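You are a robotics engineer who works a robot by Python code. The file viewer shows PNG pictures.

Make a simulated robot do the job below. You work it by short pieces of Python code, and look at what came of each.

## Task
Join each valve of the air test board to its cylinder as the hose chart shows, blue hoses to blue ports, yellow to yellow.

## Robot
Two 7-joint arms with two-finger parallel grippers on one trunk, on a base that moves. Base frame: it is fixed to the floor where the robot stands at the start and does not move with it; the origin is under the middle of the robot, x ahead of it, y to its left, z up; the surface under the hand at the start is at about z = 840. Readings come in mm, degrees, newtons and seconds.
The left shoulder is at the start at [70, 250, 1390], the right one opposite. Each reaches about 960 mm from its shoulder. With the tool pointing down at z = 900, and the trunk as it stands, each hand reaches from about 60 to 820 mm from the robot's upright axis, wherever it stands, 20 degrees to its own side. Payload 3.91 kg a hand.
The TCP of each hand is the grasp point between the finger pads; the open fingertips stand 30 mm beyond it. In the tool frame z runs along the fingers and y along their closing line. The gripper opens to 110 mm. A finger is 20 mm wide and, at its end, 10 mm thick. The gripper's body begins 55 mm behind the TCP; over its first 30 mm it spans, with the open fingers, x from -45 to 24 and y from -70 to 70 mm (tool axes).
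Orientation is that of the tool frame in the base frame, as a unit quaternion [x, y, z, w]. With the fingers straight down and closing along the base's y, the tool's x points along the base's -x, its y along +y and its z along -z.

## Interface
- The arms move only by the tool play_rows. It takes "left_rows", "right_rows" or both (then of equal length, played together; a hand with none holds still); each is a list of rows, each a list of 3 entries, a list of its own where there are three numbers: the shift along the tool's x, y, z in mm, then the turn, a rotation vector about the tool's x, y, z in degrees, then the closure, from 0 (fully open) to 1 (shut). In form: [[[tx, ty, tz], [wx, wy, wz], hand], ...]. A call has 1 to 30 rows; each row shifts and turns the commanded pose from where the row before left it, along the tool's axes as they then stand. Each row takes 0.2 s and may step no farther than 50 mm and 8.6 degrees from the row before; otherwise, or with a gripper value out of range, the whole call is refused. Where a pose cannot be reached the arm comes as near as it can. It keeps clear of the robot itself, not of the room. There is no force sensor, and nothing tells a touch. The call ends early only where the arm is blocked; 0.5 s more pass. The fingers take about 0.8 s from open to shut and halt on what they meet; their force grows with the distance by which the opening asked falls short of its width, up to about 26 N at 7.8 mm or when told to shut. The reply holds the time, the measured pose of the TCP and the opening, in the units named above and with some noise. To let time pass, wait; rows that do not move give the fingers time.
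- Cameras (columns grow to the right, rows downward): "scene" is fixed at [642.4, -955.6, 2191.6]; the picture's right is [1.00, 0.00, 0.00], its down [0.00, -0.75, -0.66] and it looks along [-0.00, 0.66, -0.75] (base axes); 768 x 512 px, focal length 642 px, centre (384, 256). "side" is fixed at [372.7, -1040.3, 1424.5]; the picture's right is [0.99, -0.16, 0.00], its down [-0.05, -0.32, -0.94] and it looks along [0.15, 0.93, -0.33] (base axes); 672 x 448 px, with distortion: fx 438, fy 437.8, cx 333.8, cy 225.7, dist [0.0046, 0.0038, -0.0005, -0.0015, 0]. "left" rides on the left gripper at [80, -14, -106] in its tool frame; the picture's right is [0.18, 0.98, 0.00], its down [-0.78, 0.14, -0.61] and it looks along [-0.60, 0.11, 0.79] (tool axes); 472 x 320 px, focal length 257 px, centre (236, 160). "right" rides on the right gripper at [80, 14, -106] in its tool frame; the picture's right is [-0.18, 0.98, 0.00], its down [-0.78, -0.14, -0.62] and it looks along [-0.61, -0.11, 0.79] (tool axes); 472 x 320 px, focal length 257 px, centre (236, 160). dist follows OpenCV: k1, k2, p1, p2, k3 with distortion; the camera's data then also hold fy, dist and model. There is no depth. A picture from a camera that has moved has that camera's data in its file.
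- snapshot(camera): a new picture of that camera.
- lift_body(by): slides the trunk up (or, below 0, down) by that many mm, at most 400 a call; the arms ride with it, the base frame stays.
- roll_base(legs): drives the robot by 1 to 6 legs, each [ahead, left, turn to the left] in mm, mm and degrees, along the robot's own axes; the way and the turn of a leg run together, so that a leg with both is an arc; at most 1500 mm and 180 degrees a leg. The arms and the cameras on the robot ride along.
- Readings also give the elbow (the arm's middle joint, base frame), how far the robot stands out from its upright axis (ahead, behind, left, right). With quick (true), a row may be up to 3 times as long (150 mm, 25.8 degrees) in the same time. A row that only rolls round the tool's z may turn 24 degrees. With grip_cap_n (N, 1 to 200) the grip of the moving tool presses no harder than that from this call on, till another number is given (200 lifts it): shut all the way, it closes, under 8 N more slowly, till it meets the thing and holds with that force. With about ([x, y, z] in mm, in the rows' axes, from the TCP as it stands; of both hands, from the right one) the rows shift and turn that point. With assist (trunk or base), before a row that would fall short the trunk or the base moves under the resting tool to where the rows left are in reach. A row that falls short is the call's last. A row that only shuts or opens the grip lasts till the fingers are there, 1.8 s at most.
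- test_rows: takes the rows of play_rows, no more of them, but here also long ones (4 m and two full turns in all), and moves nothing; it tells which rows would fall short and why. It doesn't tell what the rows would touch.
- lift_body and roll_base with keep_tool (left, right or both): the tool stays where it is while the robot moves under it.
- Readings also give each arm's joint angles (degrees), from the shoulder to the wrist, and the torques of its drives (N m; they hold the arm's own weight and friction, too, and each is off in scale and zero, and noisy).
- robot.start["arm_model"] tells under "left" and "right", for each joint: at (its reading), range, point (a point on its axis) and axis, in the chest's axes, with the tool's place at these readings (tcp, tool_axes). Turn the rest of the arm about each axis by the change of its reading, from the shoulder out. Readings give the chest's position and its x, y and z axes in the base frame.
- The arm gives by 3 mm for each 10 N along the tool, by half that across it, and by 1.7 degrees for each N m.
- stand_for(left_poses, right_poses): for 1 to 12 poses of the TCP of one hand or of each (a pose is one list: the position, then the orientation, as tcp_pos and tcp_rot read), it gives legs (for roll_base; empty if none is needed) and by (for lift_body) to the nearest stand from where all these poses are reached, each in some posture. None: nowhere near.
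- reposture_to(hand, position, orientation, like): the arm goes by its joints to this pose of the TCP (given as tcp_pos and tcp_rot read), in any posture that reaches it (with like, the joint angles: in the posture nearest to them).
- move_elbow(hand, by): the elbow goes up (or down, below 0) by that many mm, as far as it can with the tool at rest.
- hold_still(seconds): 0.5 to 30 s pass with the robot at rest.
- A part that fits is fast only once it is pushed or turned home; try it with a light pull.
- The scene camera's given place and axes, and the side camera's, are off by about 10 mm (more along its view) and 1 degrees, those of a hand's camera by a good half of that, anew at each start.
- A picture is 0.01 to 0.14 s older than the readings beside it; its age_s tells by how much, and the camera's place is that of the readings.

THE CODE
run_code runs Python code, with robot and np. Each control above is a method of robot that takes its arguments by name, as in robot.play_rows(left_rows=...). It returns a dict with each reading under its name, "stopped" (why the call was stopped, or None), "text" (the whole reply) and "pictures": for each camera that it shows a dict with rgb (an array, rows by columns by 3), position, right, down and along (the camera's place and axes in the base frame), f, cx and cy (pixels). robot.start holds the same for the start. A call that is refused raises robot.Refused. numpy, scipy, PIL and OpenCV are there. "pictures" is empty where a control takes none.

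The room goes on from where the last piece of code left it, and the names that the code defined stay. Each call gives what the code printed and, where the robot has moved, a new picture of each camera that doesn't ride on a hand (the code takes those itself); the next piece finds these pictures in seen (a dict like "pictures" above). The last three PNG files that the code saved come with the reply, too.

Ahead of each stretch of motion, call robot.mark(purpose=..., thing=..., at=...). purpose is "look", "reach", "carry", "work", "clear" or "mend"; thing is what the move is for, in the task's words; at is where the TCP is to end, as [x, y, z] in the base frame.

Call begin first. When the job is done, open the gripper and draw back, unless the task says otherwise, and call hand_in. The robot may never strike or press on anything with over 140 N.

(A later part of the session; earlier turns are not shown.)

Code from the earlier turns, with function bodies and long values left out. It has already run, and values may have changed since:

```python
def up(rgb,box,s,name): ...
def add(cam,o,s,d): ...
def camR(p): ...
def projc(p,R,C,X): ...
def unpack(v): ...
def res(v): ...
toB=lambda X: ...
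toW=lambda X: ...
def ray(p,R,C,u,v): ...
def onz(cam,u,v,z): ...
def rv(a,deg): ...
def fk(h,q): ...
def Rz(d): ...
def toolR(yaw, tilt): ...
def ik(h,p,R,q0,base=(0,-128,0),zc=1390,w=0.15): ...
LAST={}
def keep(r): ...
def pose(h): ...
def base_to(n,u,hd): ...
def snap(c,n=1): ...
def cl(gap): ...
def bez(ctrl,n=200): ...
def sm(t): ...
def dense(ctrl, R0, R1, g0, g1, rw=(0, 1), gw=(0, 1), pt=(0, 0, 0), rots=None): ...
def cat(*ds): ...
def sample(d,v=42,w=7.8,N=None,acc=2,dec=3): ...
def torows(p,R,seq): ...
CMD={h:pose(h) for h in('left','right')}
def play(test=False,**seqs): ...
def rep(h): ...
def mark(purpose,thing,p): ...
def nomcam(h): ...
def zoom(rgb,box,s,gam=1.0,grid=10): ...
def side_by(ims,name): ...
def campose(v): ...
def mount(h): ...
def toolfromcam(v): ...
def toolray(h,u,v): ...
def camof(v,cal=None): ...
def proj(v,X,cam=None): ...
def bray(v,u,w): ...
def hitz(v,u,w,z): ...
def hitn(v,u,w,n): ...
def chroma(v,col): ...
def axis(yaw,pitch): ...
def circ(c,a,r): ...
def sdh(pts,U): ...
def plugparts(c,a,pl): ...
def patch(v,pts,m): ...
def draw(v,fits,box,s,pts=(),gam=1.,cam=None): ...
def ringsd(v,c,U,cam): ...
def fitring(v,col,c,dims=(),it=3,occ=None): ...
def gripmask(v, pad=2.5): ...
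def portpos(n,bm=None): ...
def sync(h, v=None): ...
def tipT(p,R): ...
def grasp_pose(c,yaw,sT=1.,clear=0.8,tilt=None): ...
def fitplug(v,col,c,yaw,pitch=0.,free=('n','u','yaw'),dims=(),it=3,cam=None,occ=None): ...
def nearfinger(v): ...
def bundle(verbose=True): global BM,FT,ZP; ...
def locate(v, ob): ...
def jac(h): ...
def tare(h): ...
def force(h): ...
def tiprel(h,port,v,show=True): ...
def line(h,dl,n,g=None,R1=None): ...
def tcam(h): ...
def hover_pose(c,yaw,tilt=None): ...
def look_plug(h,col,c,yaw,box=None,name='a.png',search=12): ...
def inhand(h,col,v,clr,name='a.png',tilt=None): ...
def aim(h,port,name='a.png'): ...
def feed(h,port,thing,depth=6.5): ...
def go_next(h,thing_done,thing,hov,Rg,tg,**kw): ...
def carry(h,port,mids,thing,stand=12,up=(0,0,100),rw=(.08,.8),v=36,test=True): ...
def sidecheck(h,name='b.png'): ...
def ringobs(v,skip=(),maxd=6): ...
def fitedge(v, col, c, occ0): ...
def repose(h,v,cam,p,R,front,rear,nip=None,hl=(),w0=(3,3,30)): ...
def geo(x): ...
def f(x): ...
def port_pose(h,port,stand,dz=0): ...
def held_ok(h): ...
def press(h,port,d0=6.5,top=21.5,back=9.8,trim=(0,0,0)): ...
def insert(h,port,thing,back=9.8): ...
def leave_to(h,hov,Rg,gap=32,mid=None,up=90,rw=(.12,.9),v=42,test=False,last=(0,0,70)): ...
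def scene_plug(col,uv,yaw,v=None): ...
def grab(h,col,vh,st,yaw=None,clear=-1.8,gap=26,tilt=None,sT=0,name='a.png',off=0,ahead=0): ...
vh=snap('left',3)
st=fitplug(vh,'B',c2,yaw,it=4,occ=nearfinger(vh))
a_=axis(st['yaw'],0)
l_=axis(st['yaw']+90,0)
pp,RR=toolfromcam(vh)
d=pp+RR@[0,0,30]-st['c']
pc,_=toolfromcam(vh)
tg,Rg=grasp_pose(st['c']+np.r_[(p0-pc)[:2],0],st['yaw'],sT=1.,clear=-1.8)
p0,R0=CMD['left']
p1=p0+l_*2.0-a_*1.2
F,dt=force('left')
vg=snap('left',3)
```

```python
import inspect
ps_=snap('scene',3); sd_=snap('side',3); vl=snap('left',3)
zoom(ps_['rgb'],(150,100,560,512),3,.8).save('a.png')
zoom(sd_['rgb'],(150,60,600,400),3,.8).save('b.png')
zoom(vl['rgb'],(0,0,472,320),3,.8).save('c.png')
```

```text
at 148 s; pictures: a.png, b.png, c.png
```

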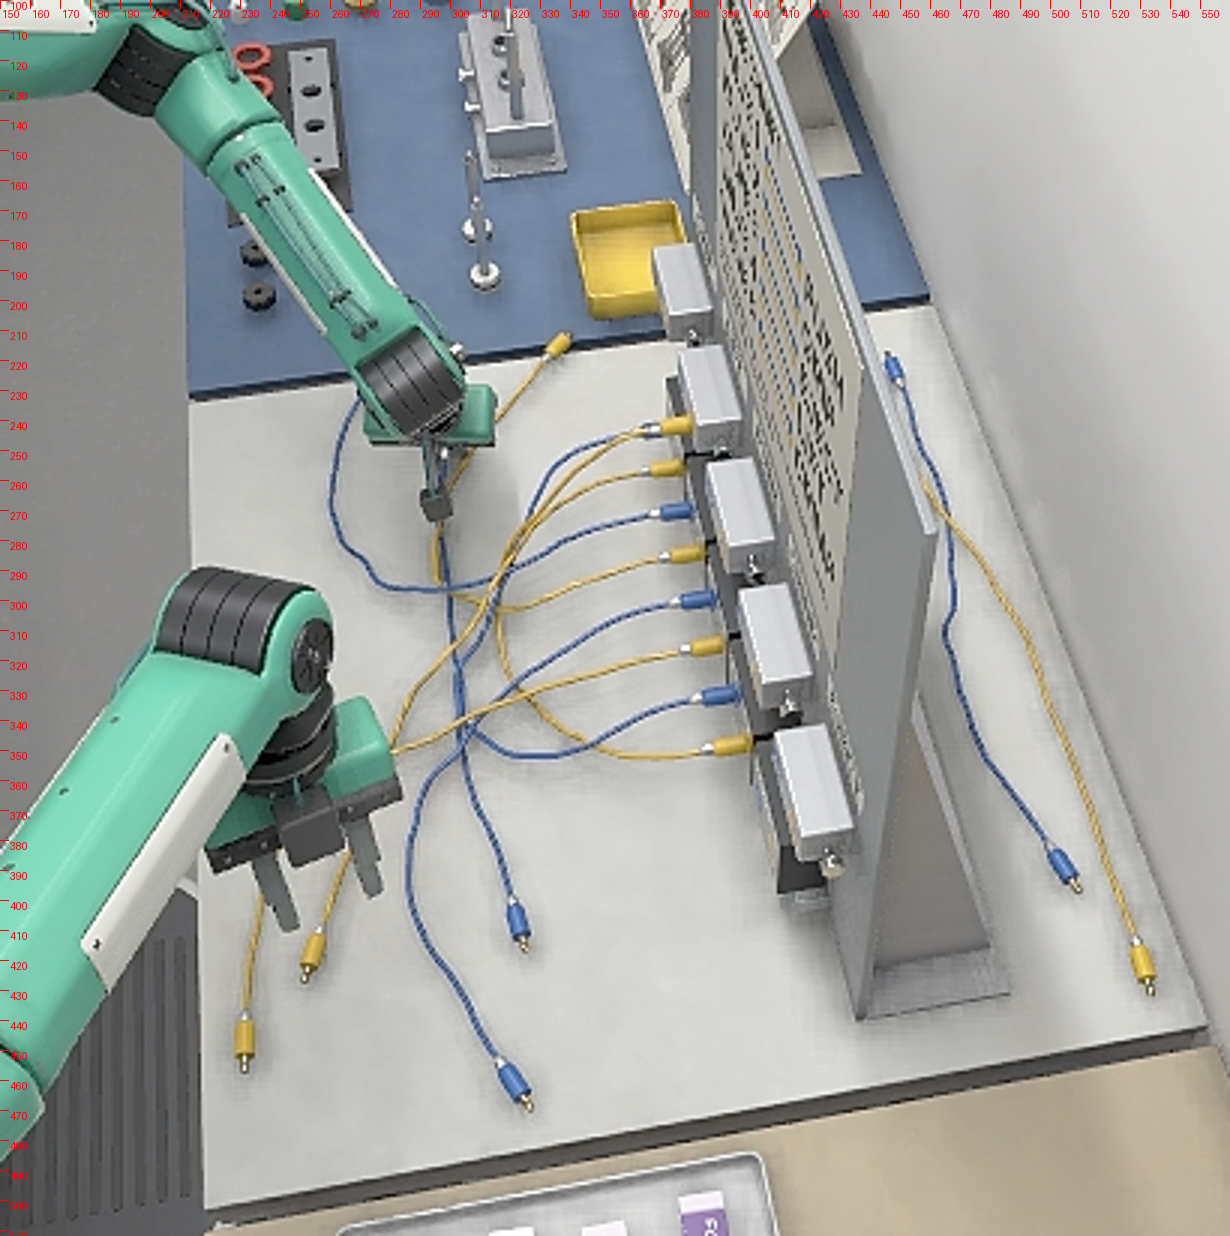

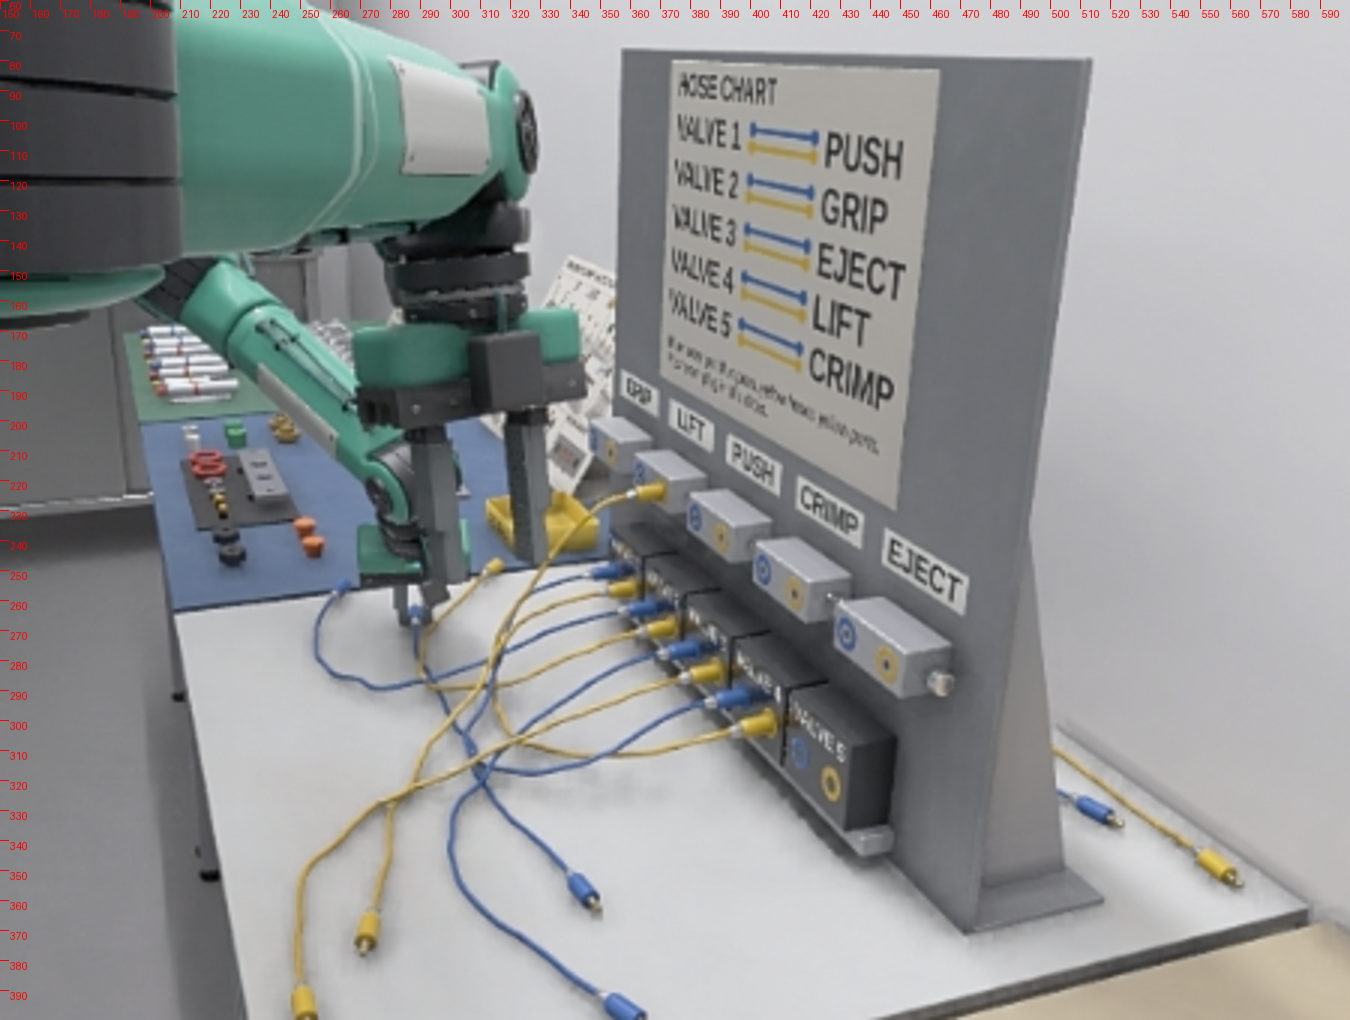

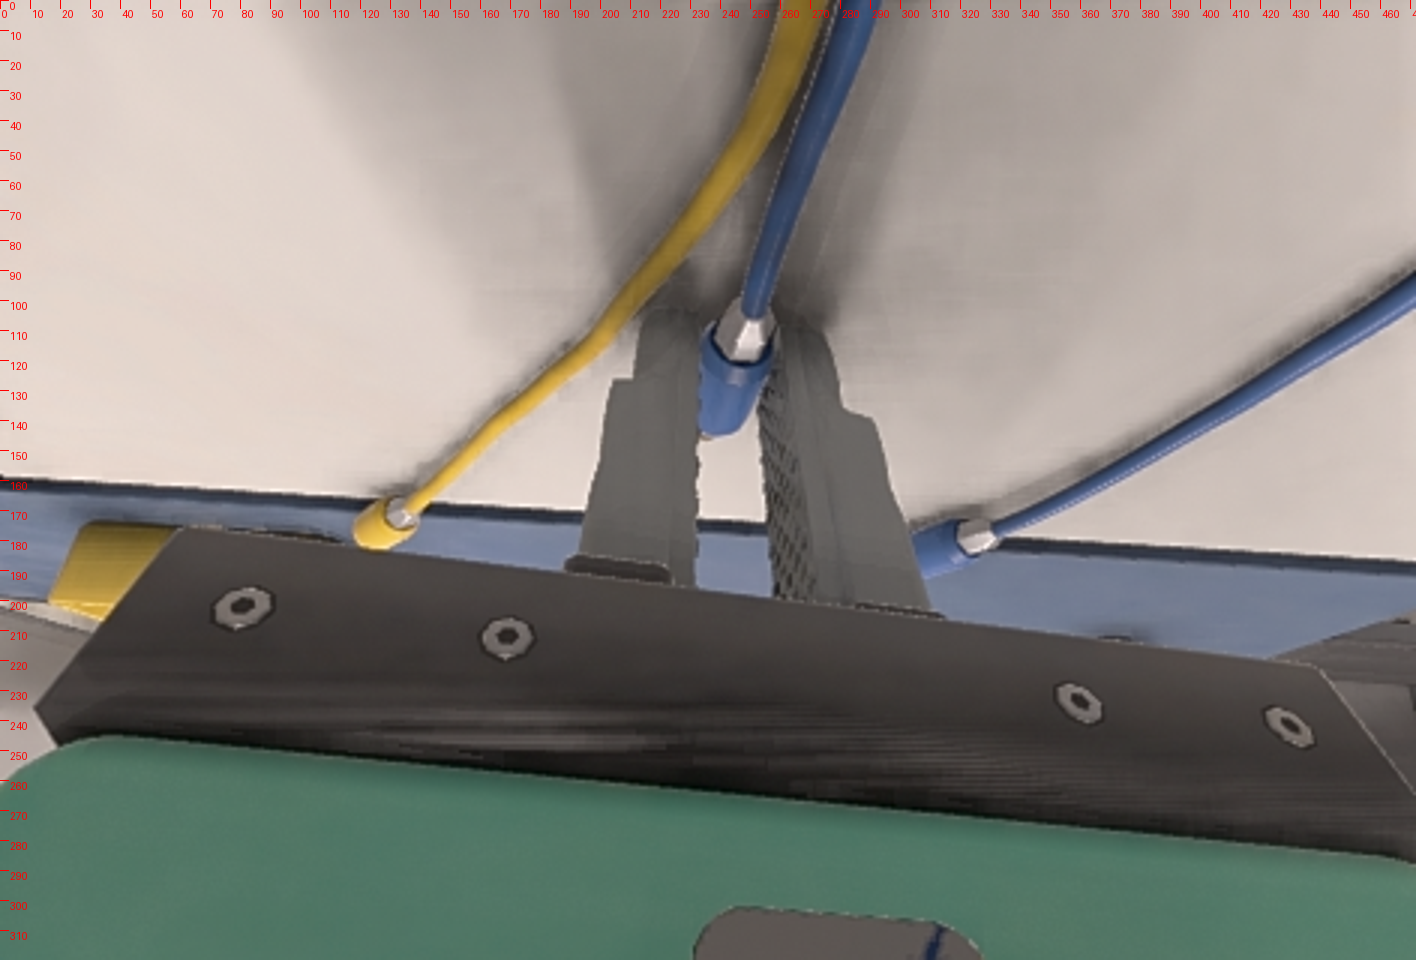

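```python
ps_=snap('scene',6); sd_=snap('side',6)
zoom(ps_['rgb'],(255,225,395,375),9,.8).save('a.png')
zoom(sd_['rgb'],(245,225,405,345),9,.8).save('b.png')
print(LAST['left_joint angles'] if 'left_joint angles' in LAST else LAST.keys())
```

```text
[54.6, 36.4, -93.8, 90.4, 40.9, -88.9, 143.0]
at 148 s; pictures: a.png, b.png
```

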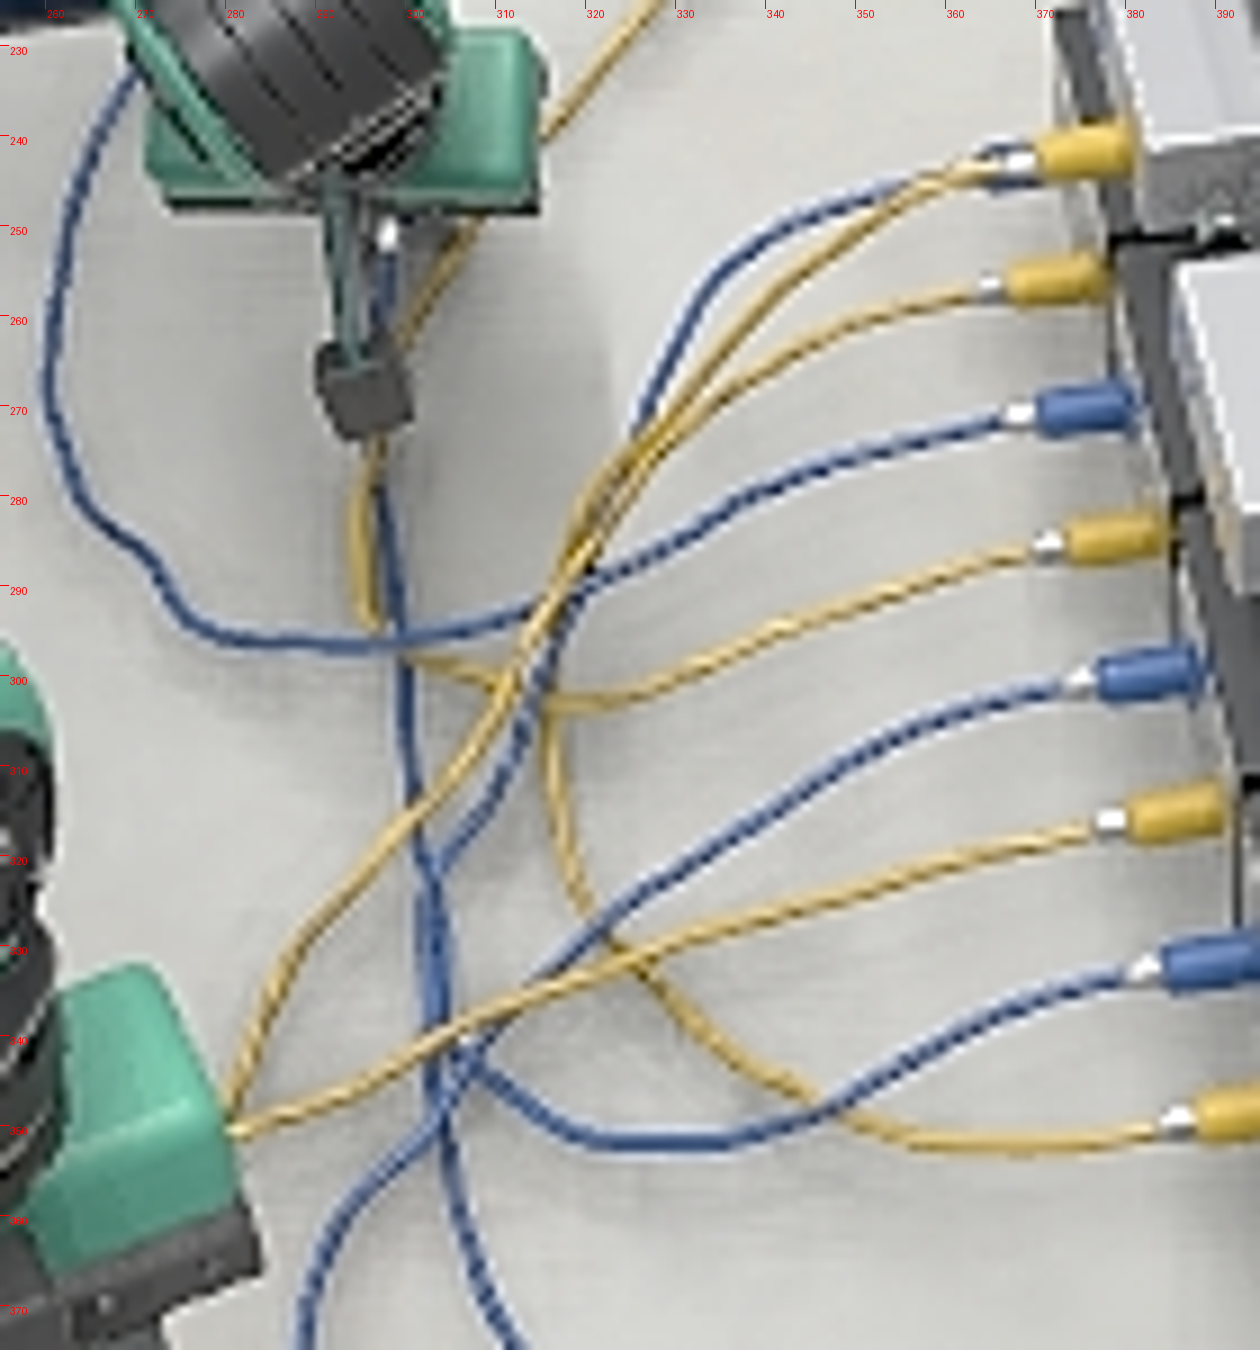

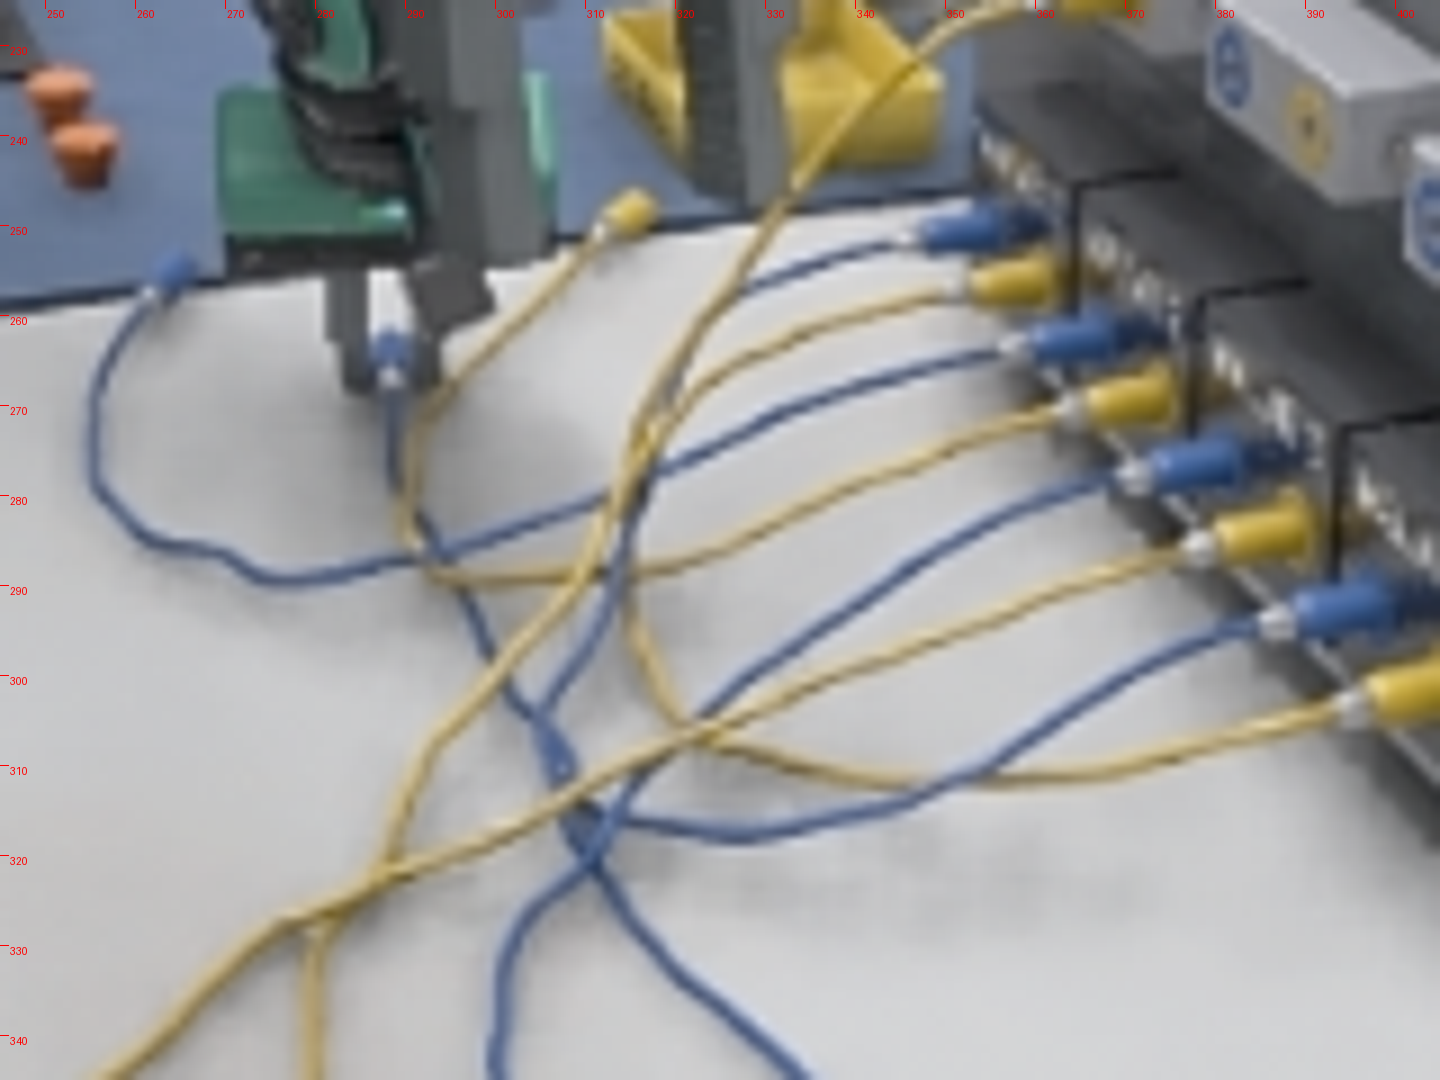

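```python
v=carry('left','LIFTb',[[430,100,985],[500,30,1050]],'blue hose of valve 4 to the LIFT cylinder',up=(-20,-10,60),v=30)
sidecheck('left')
ps_=snap('scene',3); zoom(ps_['rgb'],(200,170,460,490),4,.8).save('c.png')
```

```text
16 rows: every row is in reach
left t 151.5 tcp [ 607.04   29.96 1046.2 ] err [ 1.15 -0.65 -1.12] [ 0.14 -0.02 -0.11] gap 13.7 q [ 78.  35. -99.  93.  51. -63.  71.] elb [ 321.  332. 1317.]
tip-port [-13.35   0.13  -2.48] axis [ 1. -0. -0.] rings 5 0.51 [ 0.17 -1.97 -1.36]
at 152 s; pictures: scene, side, a.png, b.png, c.png
```

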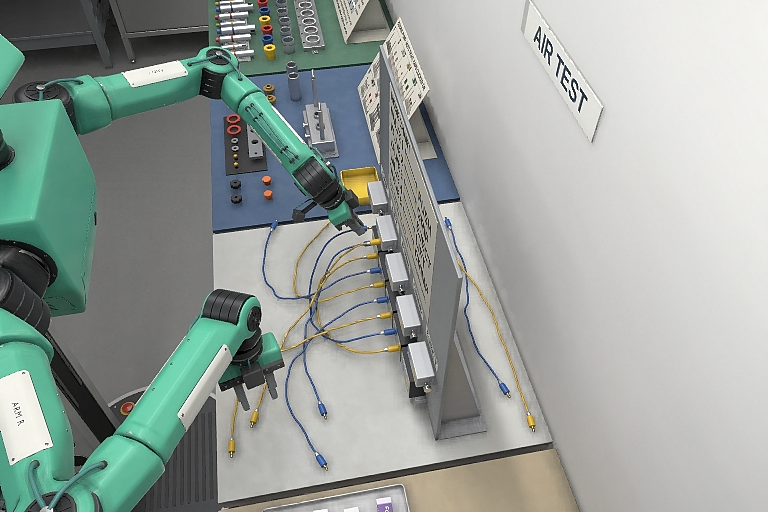

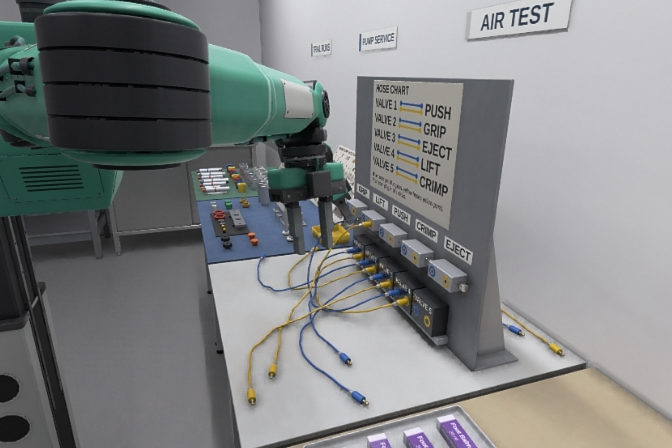

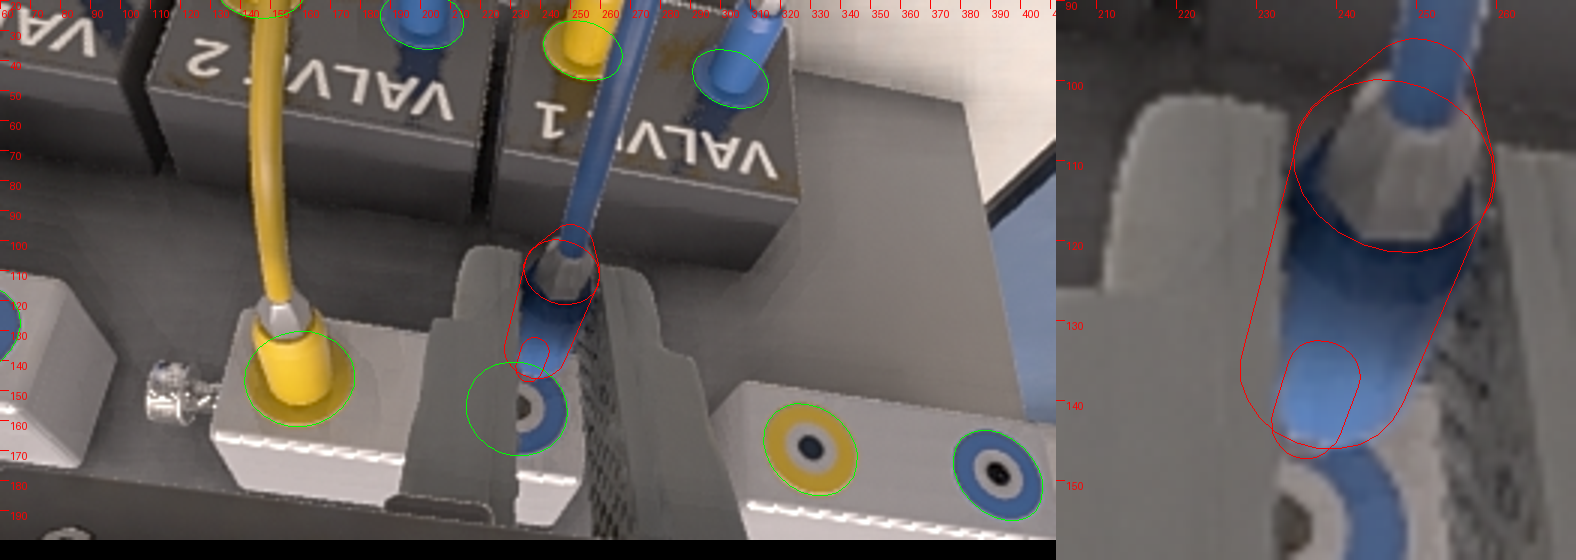

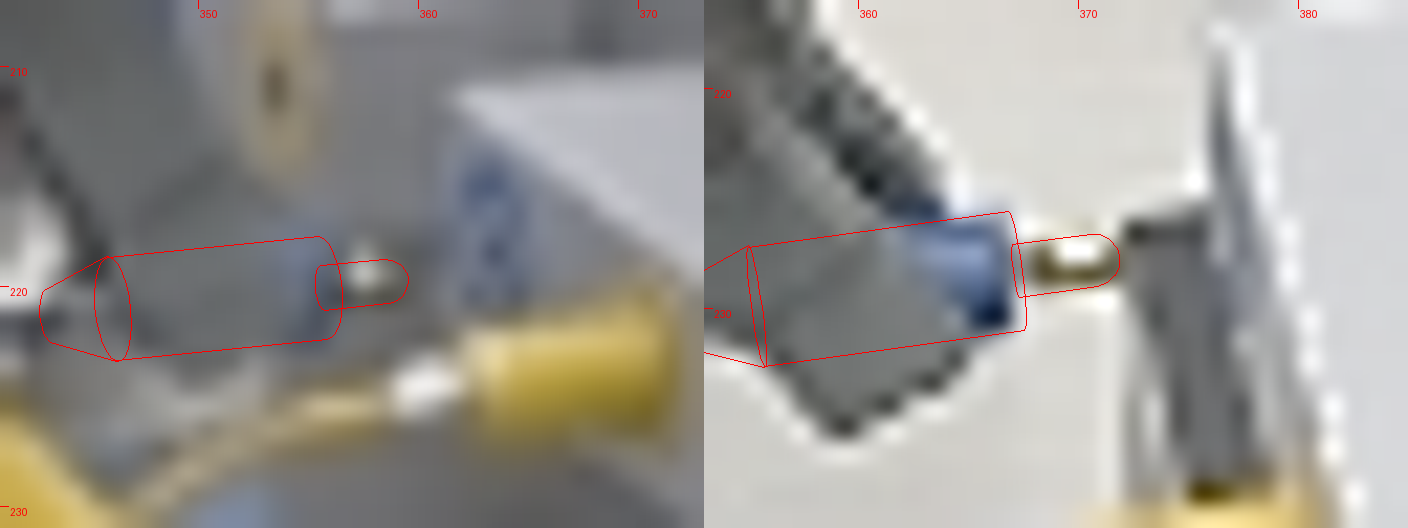

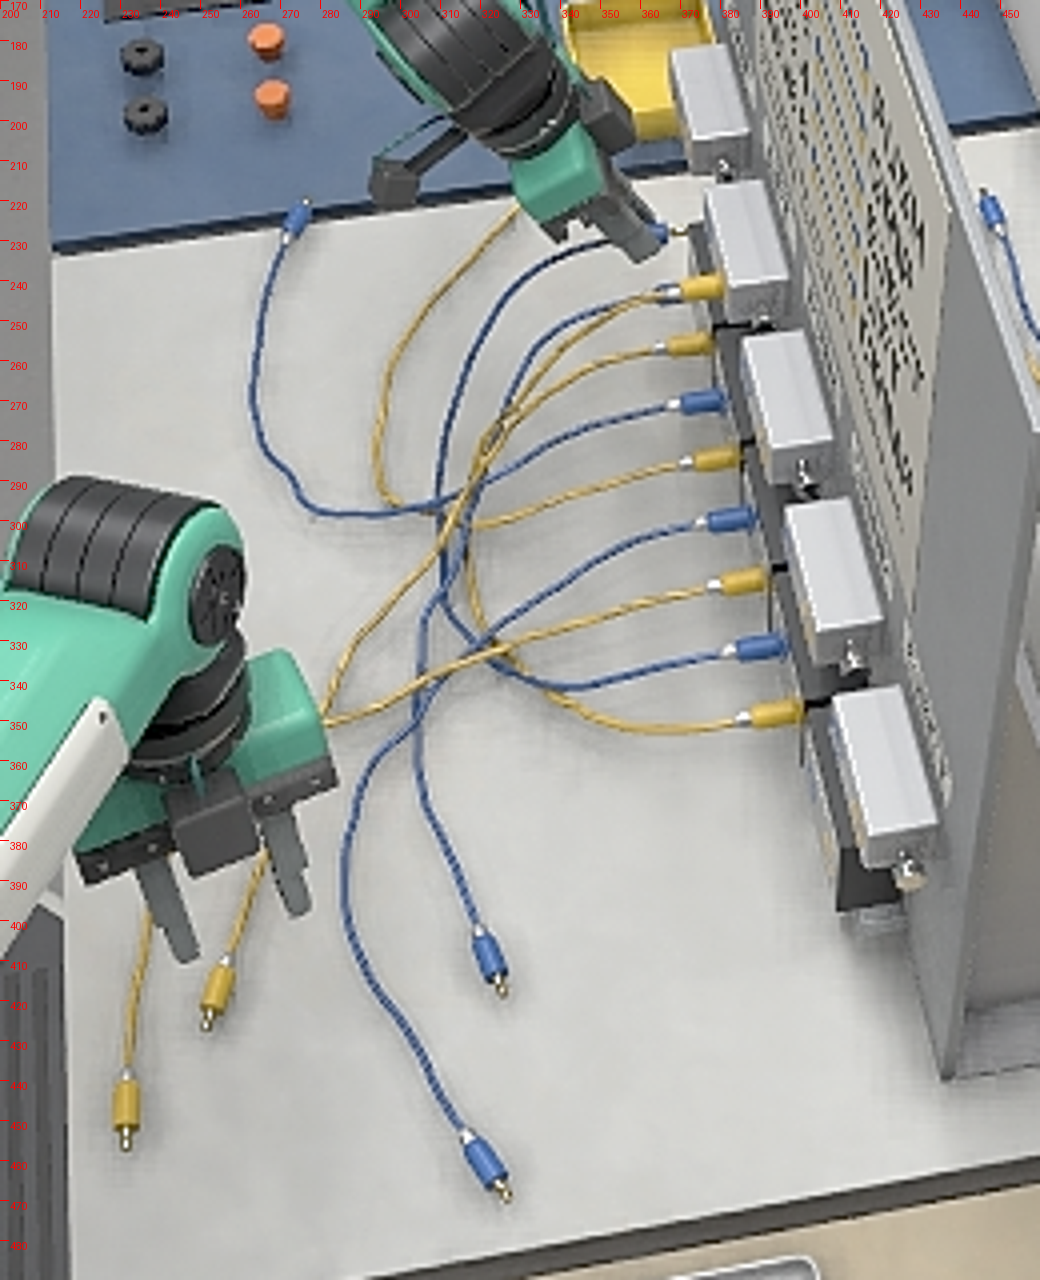

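```python
ok=insert('left','LIFTb','blue hose of valve 4 into the LIFT blue port')
ps_=snap('scene',4); zoom(ps_['rgb'],(250,190,410,310),8,.8).save('a.png')
sd_=snap('side',4); zoom(sd_['rgb'],(245,195,405,315),8,.8).save('b.png')
```

```text
left t 152.7 tcp [ 622.48   31.44 1049.  ] err [-1.91  0.93  1.68] [-0.09 -0.11 -0.17] gap 13.7 q [ 78.  34. -98.  90.  52. -62.  68.] elb [ 324.  325. 1312.]
tip-port [3.34 0.01 0.54] axis [ 1.   -0.01  0.  ] rings 4 0.36 [ 0.24 -0.2  -0.25]
force [ 3.9  -1.16 -0.21]
left t 154.1 tcp [ 631.46   29.95 1048.2 ] err [ 3.77 -0.53  1.2 ] [ 0.03 -0.26 -0.25] gap 13.7 q [ 78.  33. -98.  89.  52. -62.  67.] elb [ 323.  319. 1317.]
tip-port [12.47 -0.27  0.56] axis [ 1.   -0.01  0.  ] rings 4 0.37 [-0.06 -1.19 -0.81]
force [-3.95 -1.76 -0.33]
HOME
at 154 s; pictures: scene, side, c.png, a.png, b.png
```

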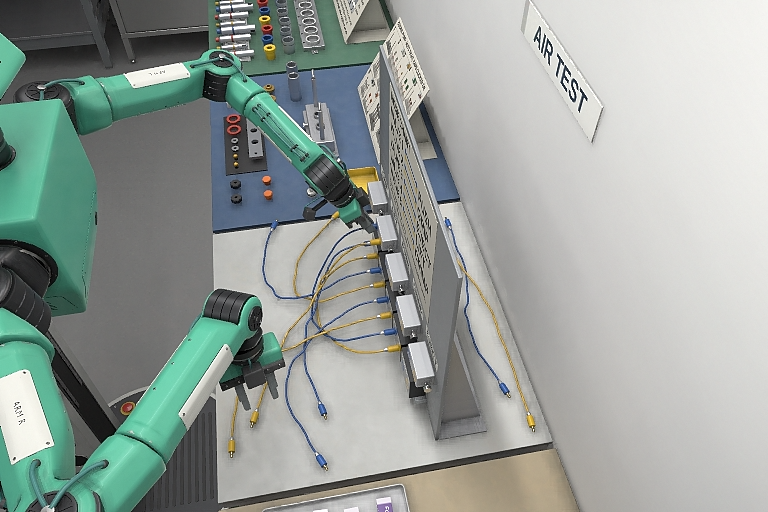

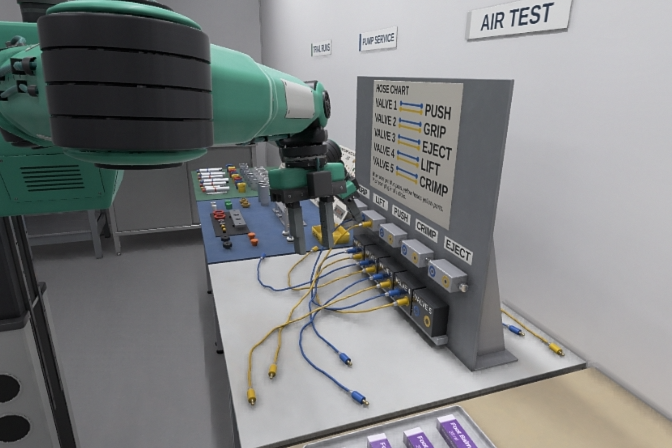

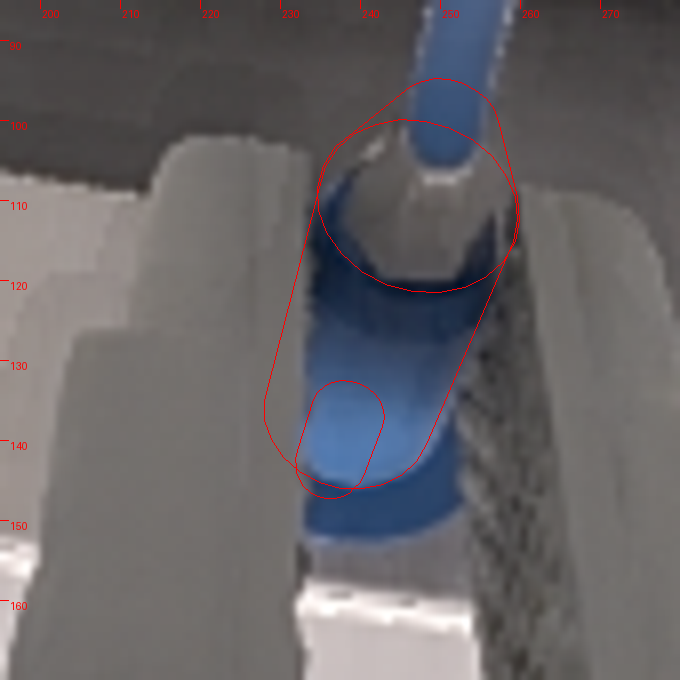

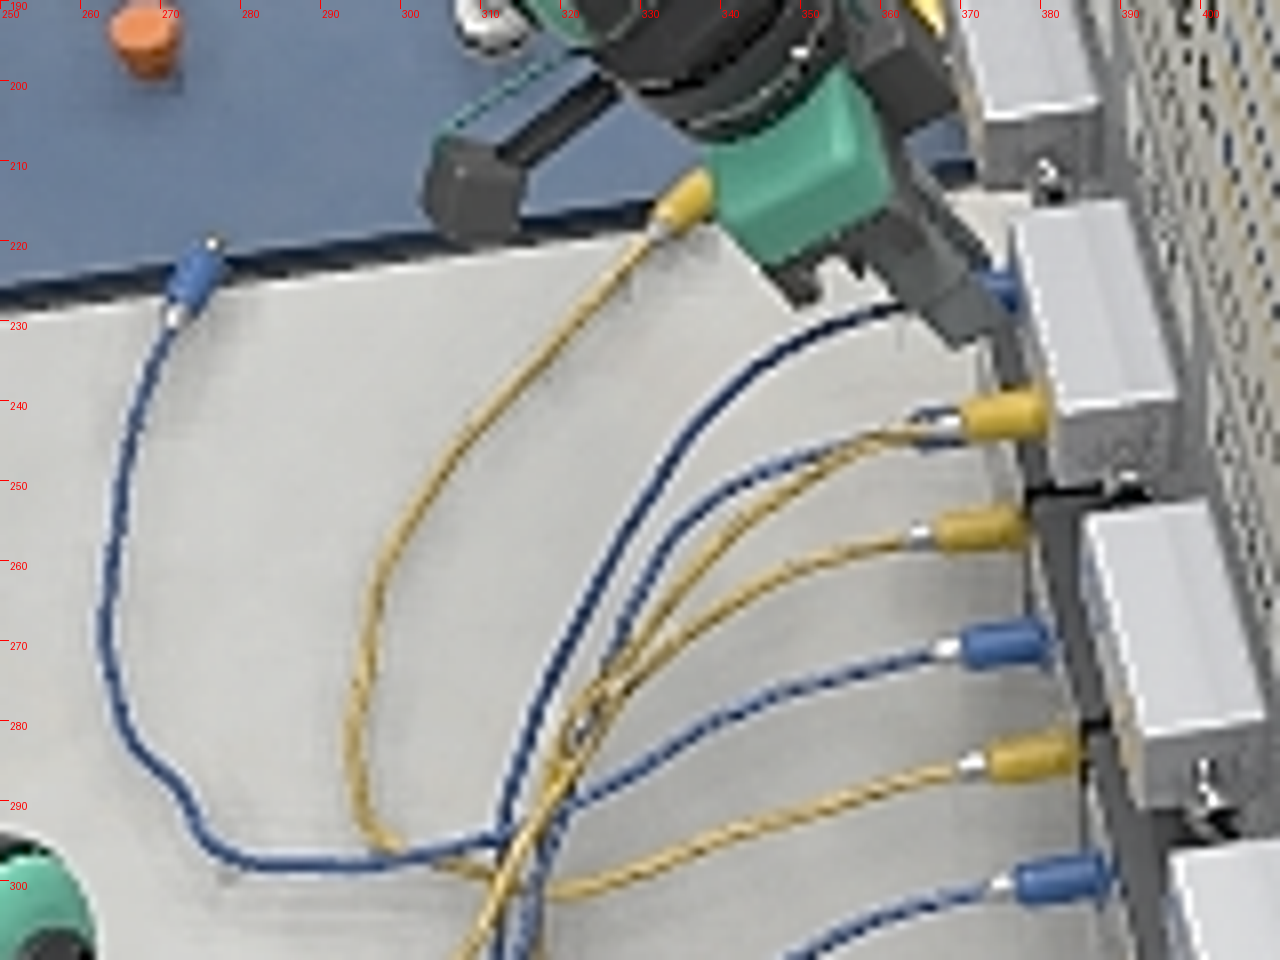

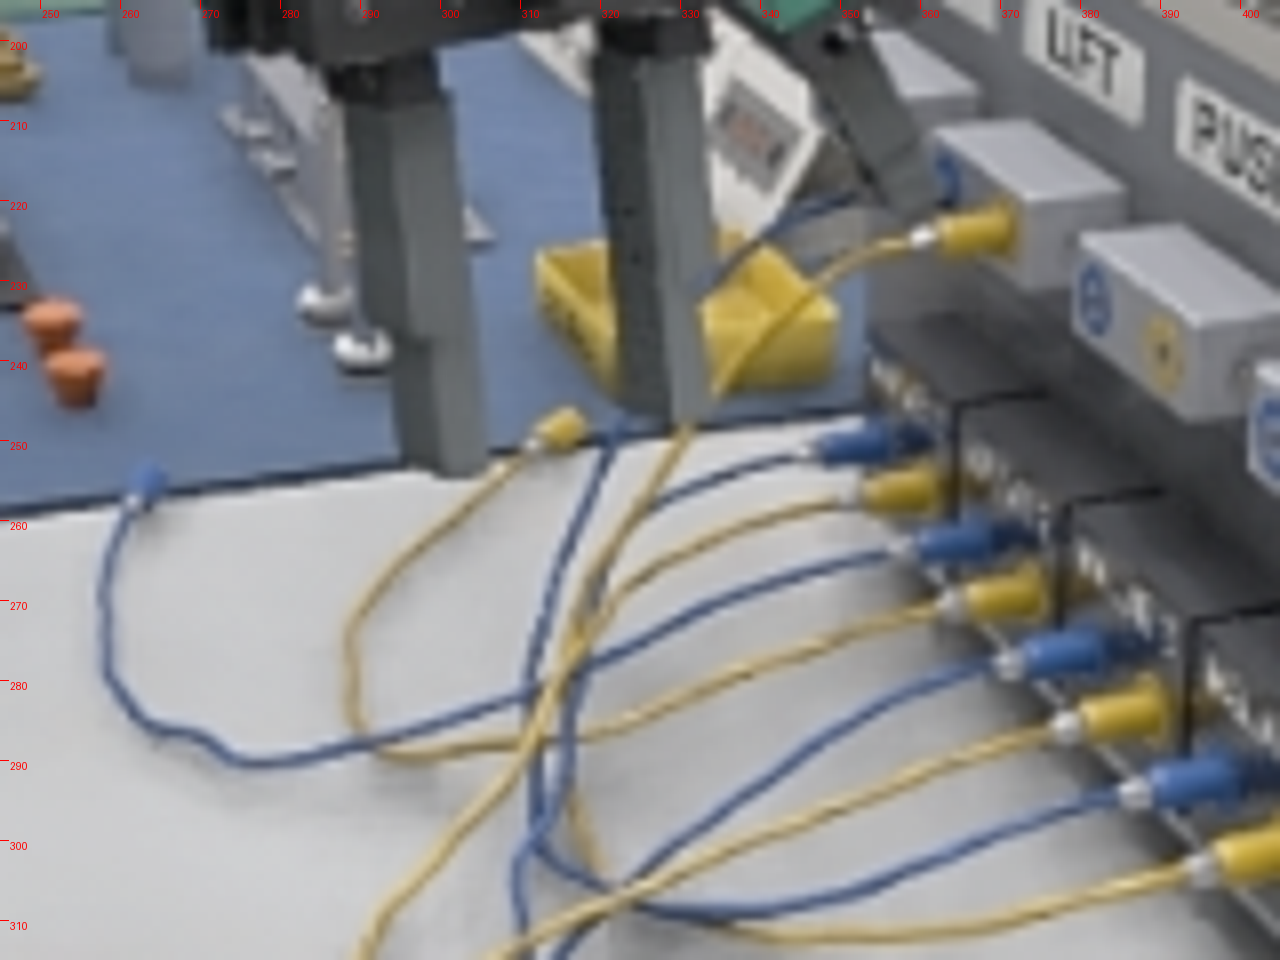

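```python
sY=scene_plug('Y',(336,214.5),48); sB=scene_plug('B',(274,225),68)
def tri(obs):
    A=np.zeros((3,3)); b=np.zeros(3)
    for v,uv in obs:
        p1=hitz(v,*uv,800); p2=hitz(v,*uv,900); d=(p2-p1)/np.linalg.norm(p2-p1); M=np.eye(3)-np.outer(d,d); A+=M; b+=M@p1
    return np.linalg.solve(A,b)
print(tri([(ps_,(332.3,218.2)),(sd_,(311.7,250.6))]), tri([(ps_,(271.5,229.6)),(sd_,(261.7,257.4))]))
side_by([draw(ps_,[sY],(320,200,352,228),20),draw(sd_,[sY],(300,235,332,263),20)],'a.png')
side_by([draw(ps_,[sB],(258,210,290,238),20),draw(sd_,[sB],(246,242,278,270),20)],'b.png')
for s in(sY,sB):
    hov,Rg,tg=hover_pose(s['c'],s['yaw']); print(hov,tg)
```

```text
scene plug [576.99 258.45 847.62] 51.3 0.11
scene plug [396.36 255.79 847.62] 64.2 0.25
[566.47 255.93 844.8 ] [388.62 238.26 850.21]
[563.82 241.99 917.75] [568.81 248.23 872.75]
[387.17 236.82 917.75] [390.65 244.02 872.75]
at 154 s; pictures: a.png, b.png
```

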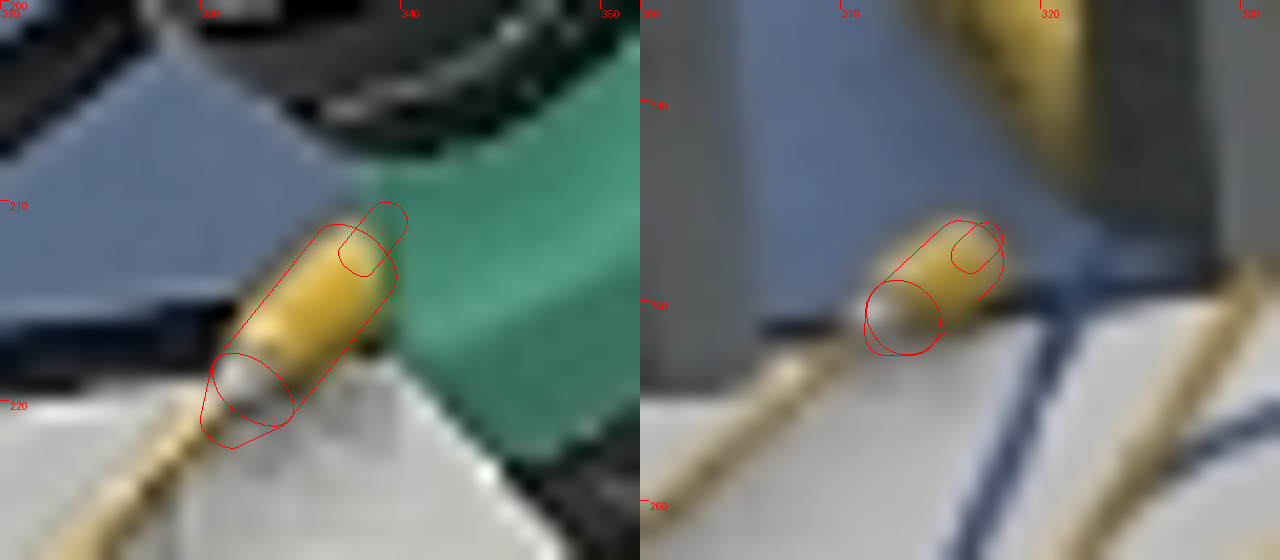

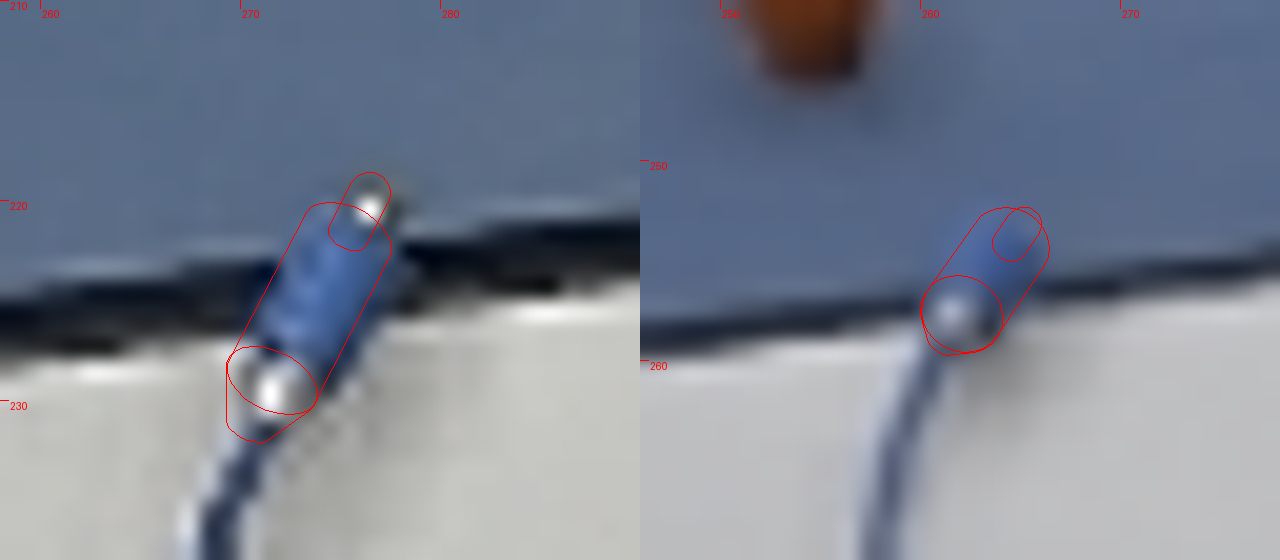

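```python
hov,Rg,tg=hover_pose(sY['c'],49)
go_next('left','blue plug in the LIFT port','free end of the yellow hose of valve 2',hov,Rg,tg,gap=32,mid=[[545,170,1100]],up=80)
vh,st=look_plug('left','Y',sY['c'],49)
```

```text
11 rows: every row is in reach
left t 155.2 tcp [ 628.13   29.05 1049.6 ] err [ 0.44 -1.43  2.6 ] [ 0.02 -0.37 -0.25] gap 28.8 q [ 78.  33. -98.  89.  52. -62.  68.] elb [ 326.  323. 1316.]
left t 157.8 tcp [566.74 241.93 919.7 ] err [ 3.58 -0.61  1.95] [ 0.06 -0.07 -0.32] gap 32.6 q [ 66.  45. -99.  84.  43. -67. 106.] elb [ 257.  389. 1264.]
plug [579.19 259.19 847.62] 44.3 0.14
at 158 s; pictures: scene, side, a.png
```

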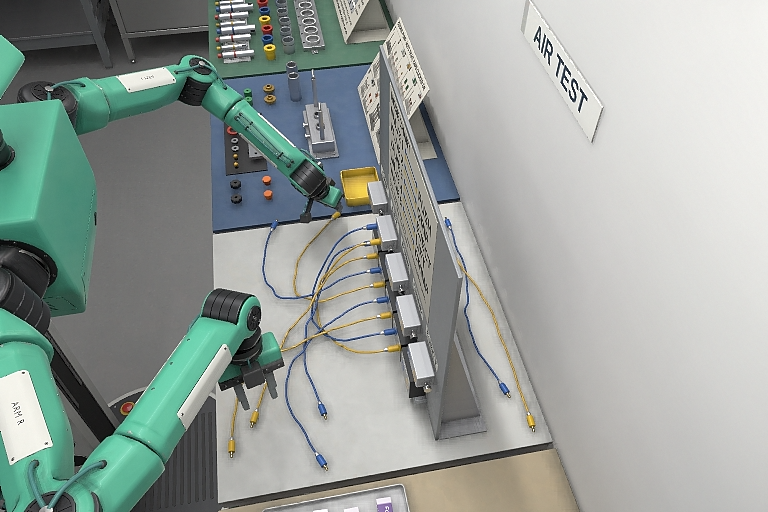

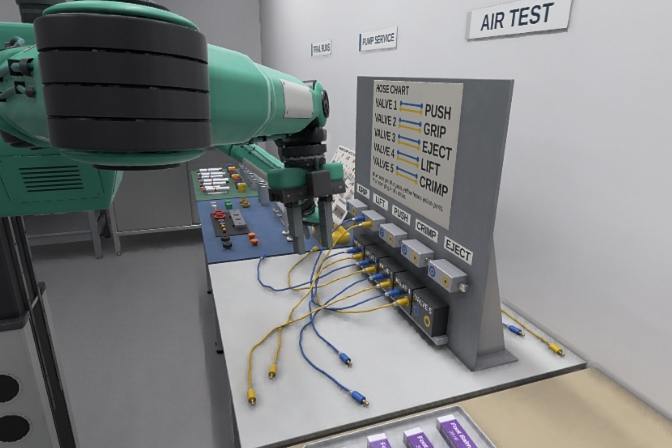

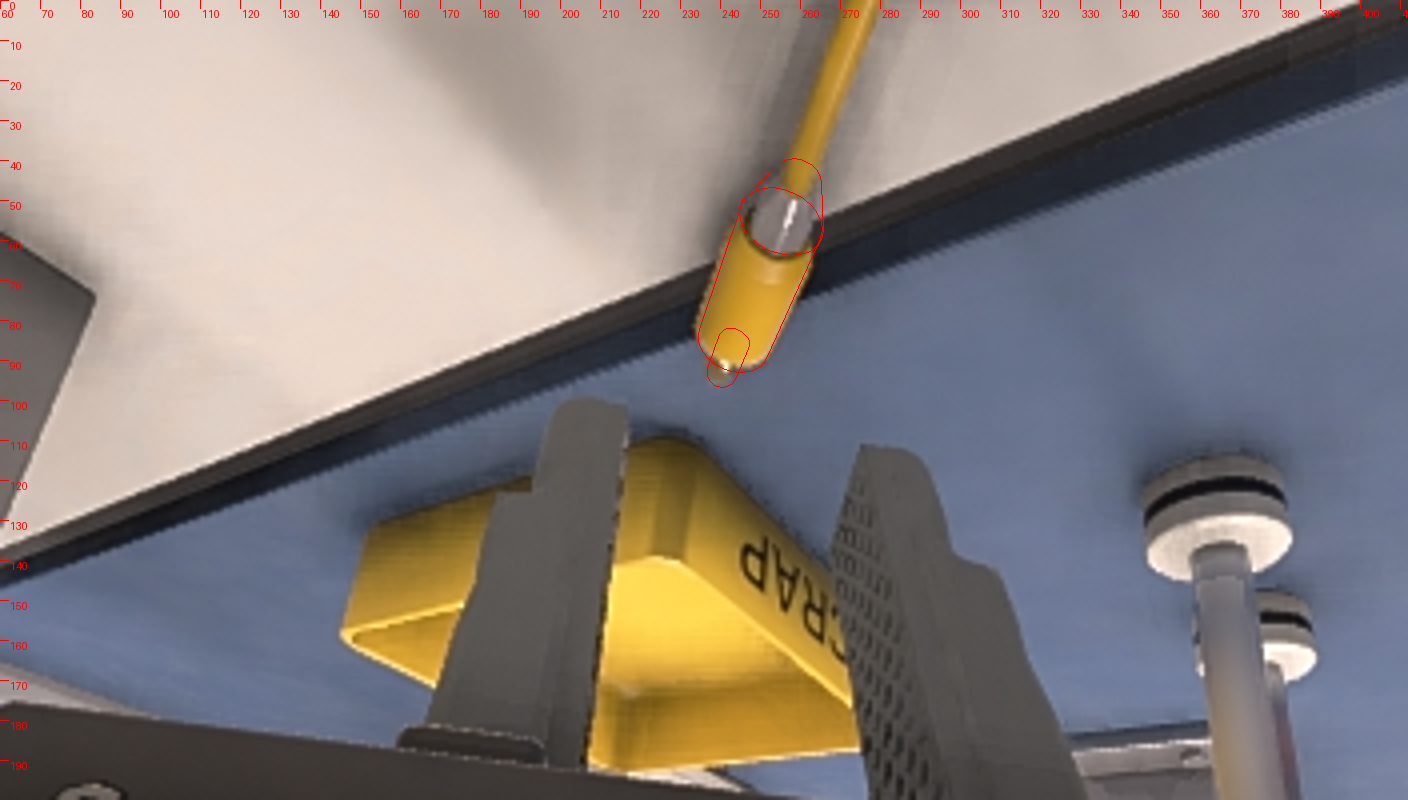

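```python
v=grab('left','Y',vh,st,clear=-1.2); print(held_ok('left'))
```

```text
left t 159.7 tcp [569.59 248.41 871.7 ] err [ 0.66 -0.78  0.95] [-0.23  0.12  0.02] gap 13.7 q [  62.   43. -101.   78.   41.  -60.  103.] elb [ 260.  377. 1241.]
force [ 1.1  -0.37 -2.24] [-0.12 -0.71 -0.7   0.07  0.06  0.25 -0.04] corner over table -0.76
in hand [-3.97 -0.28 29.52] yaw off 2.1 rms 0.16
False
at 160 s; pictures: scene, side, a.png
```

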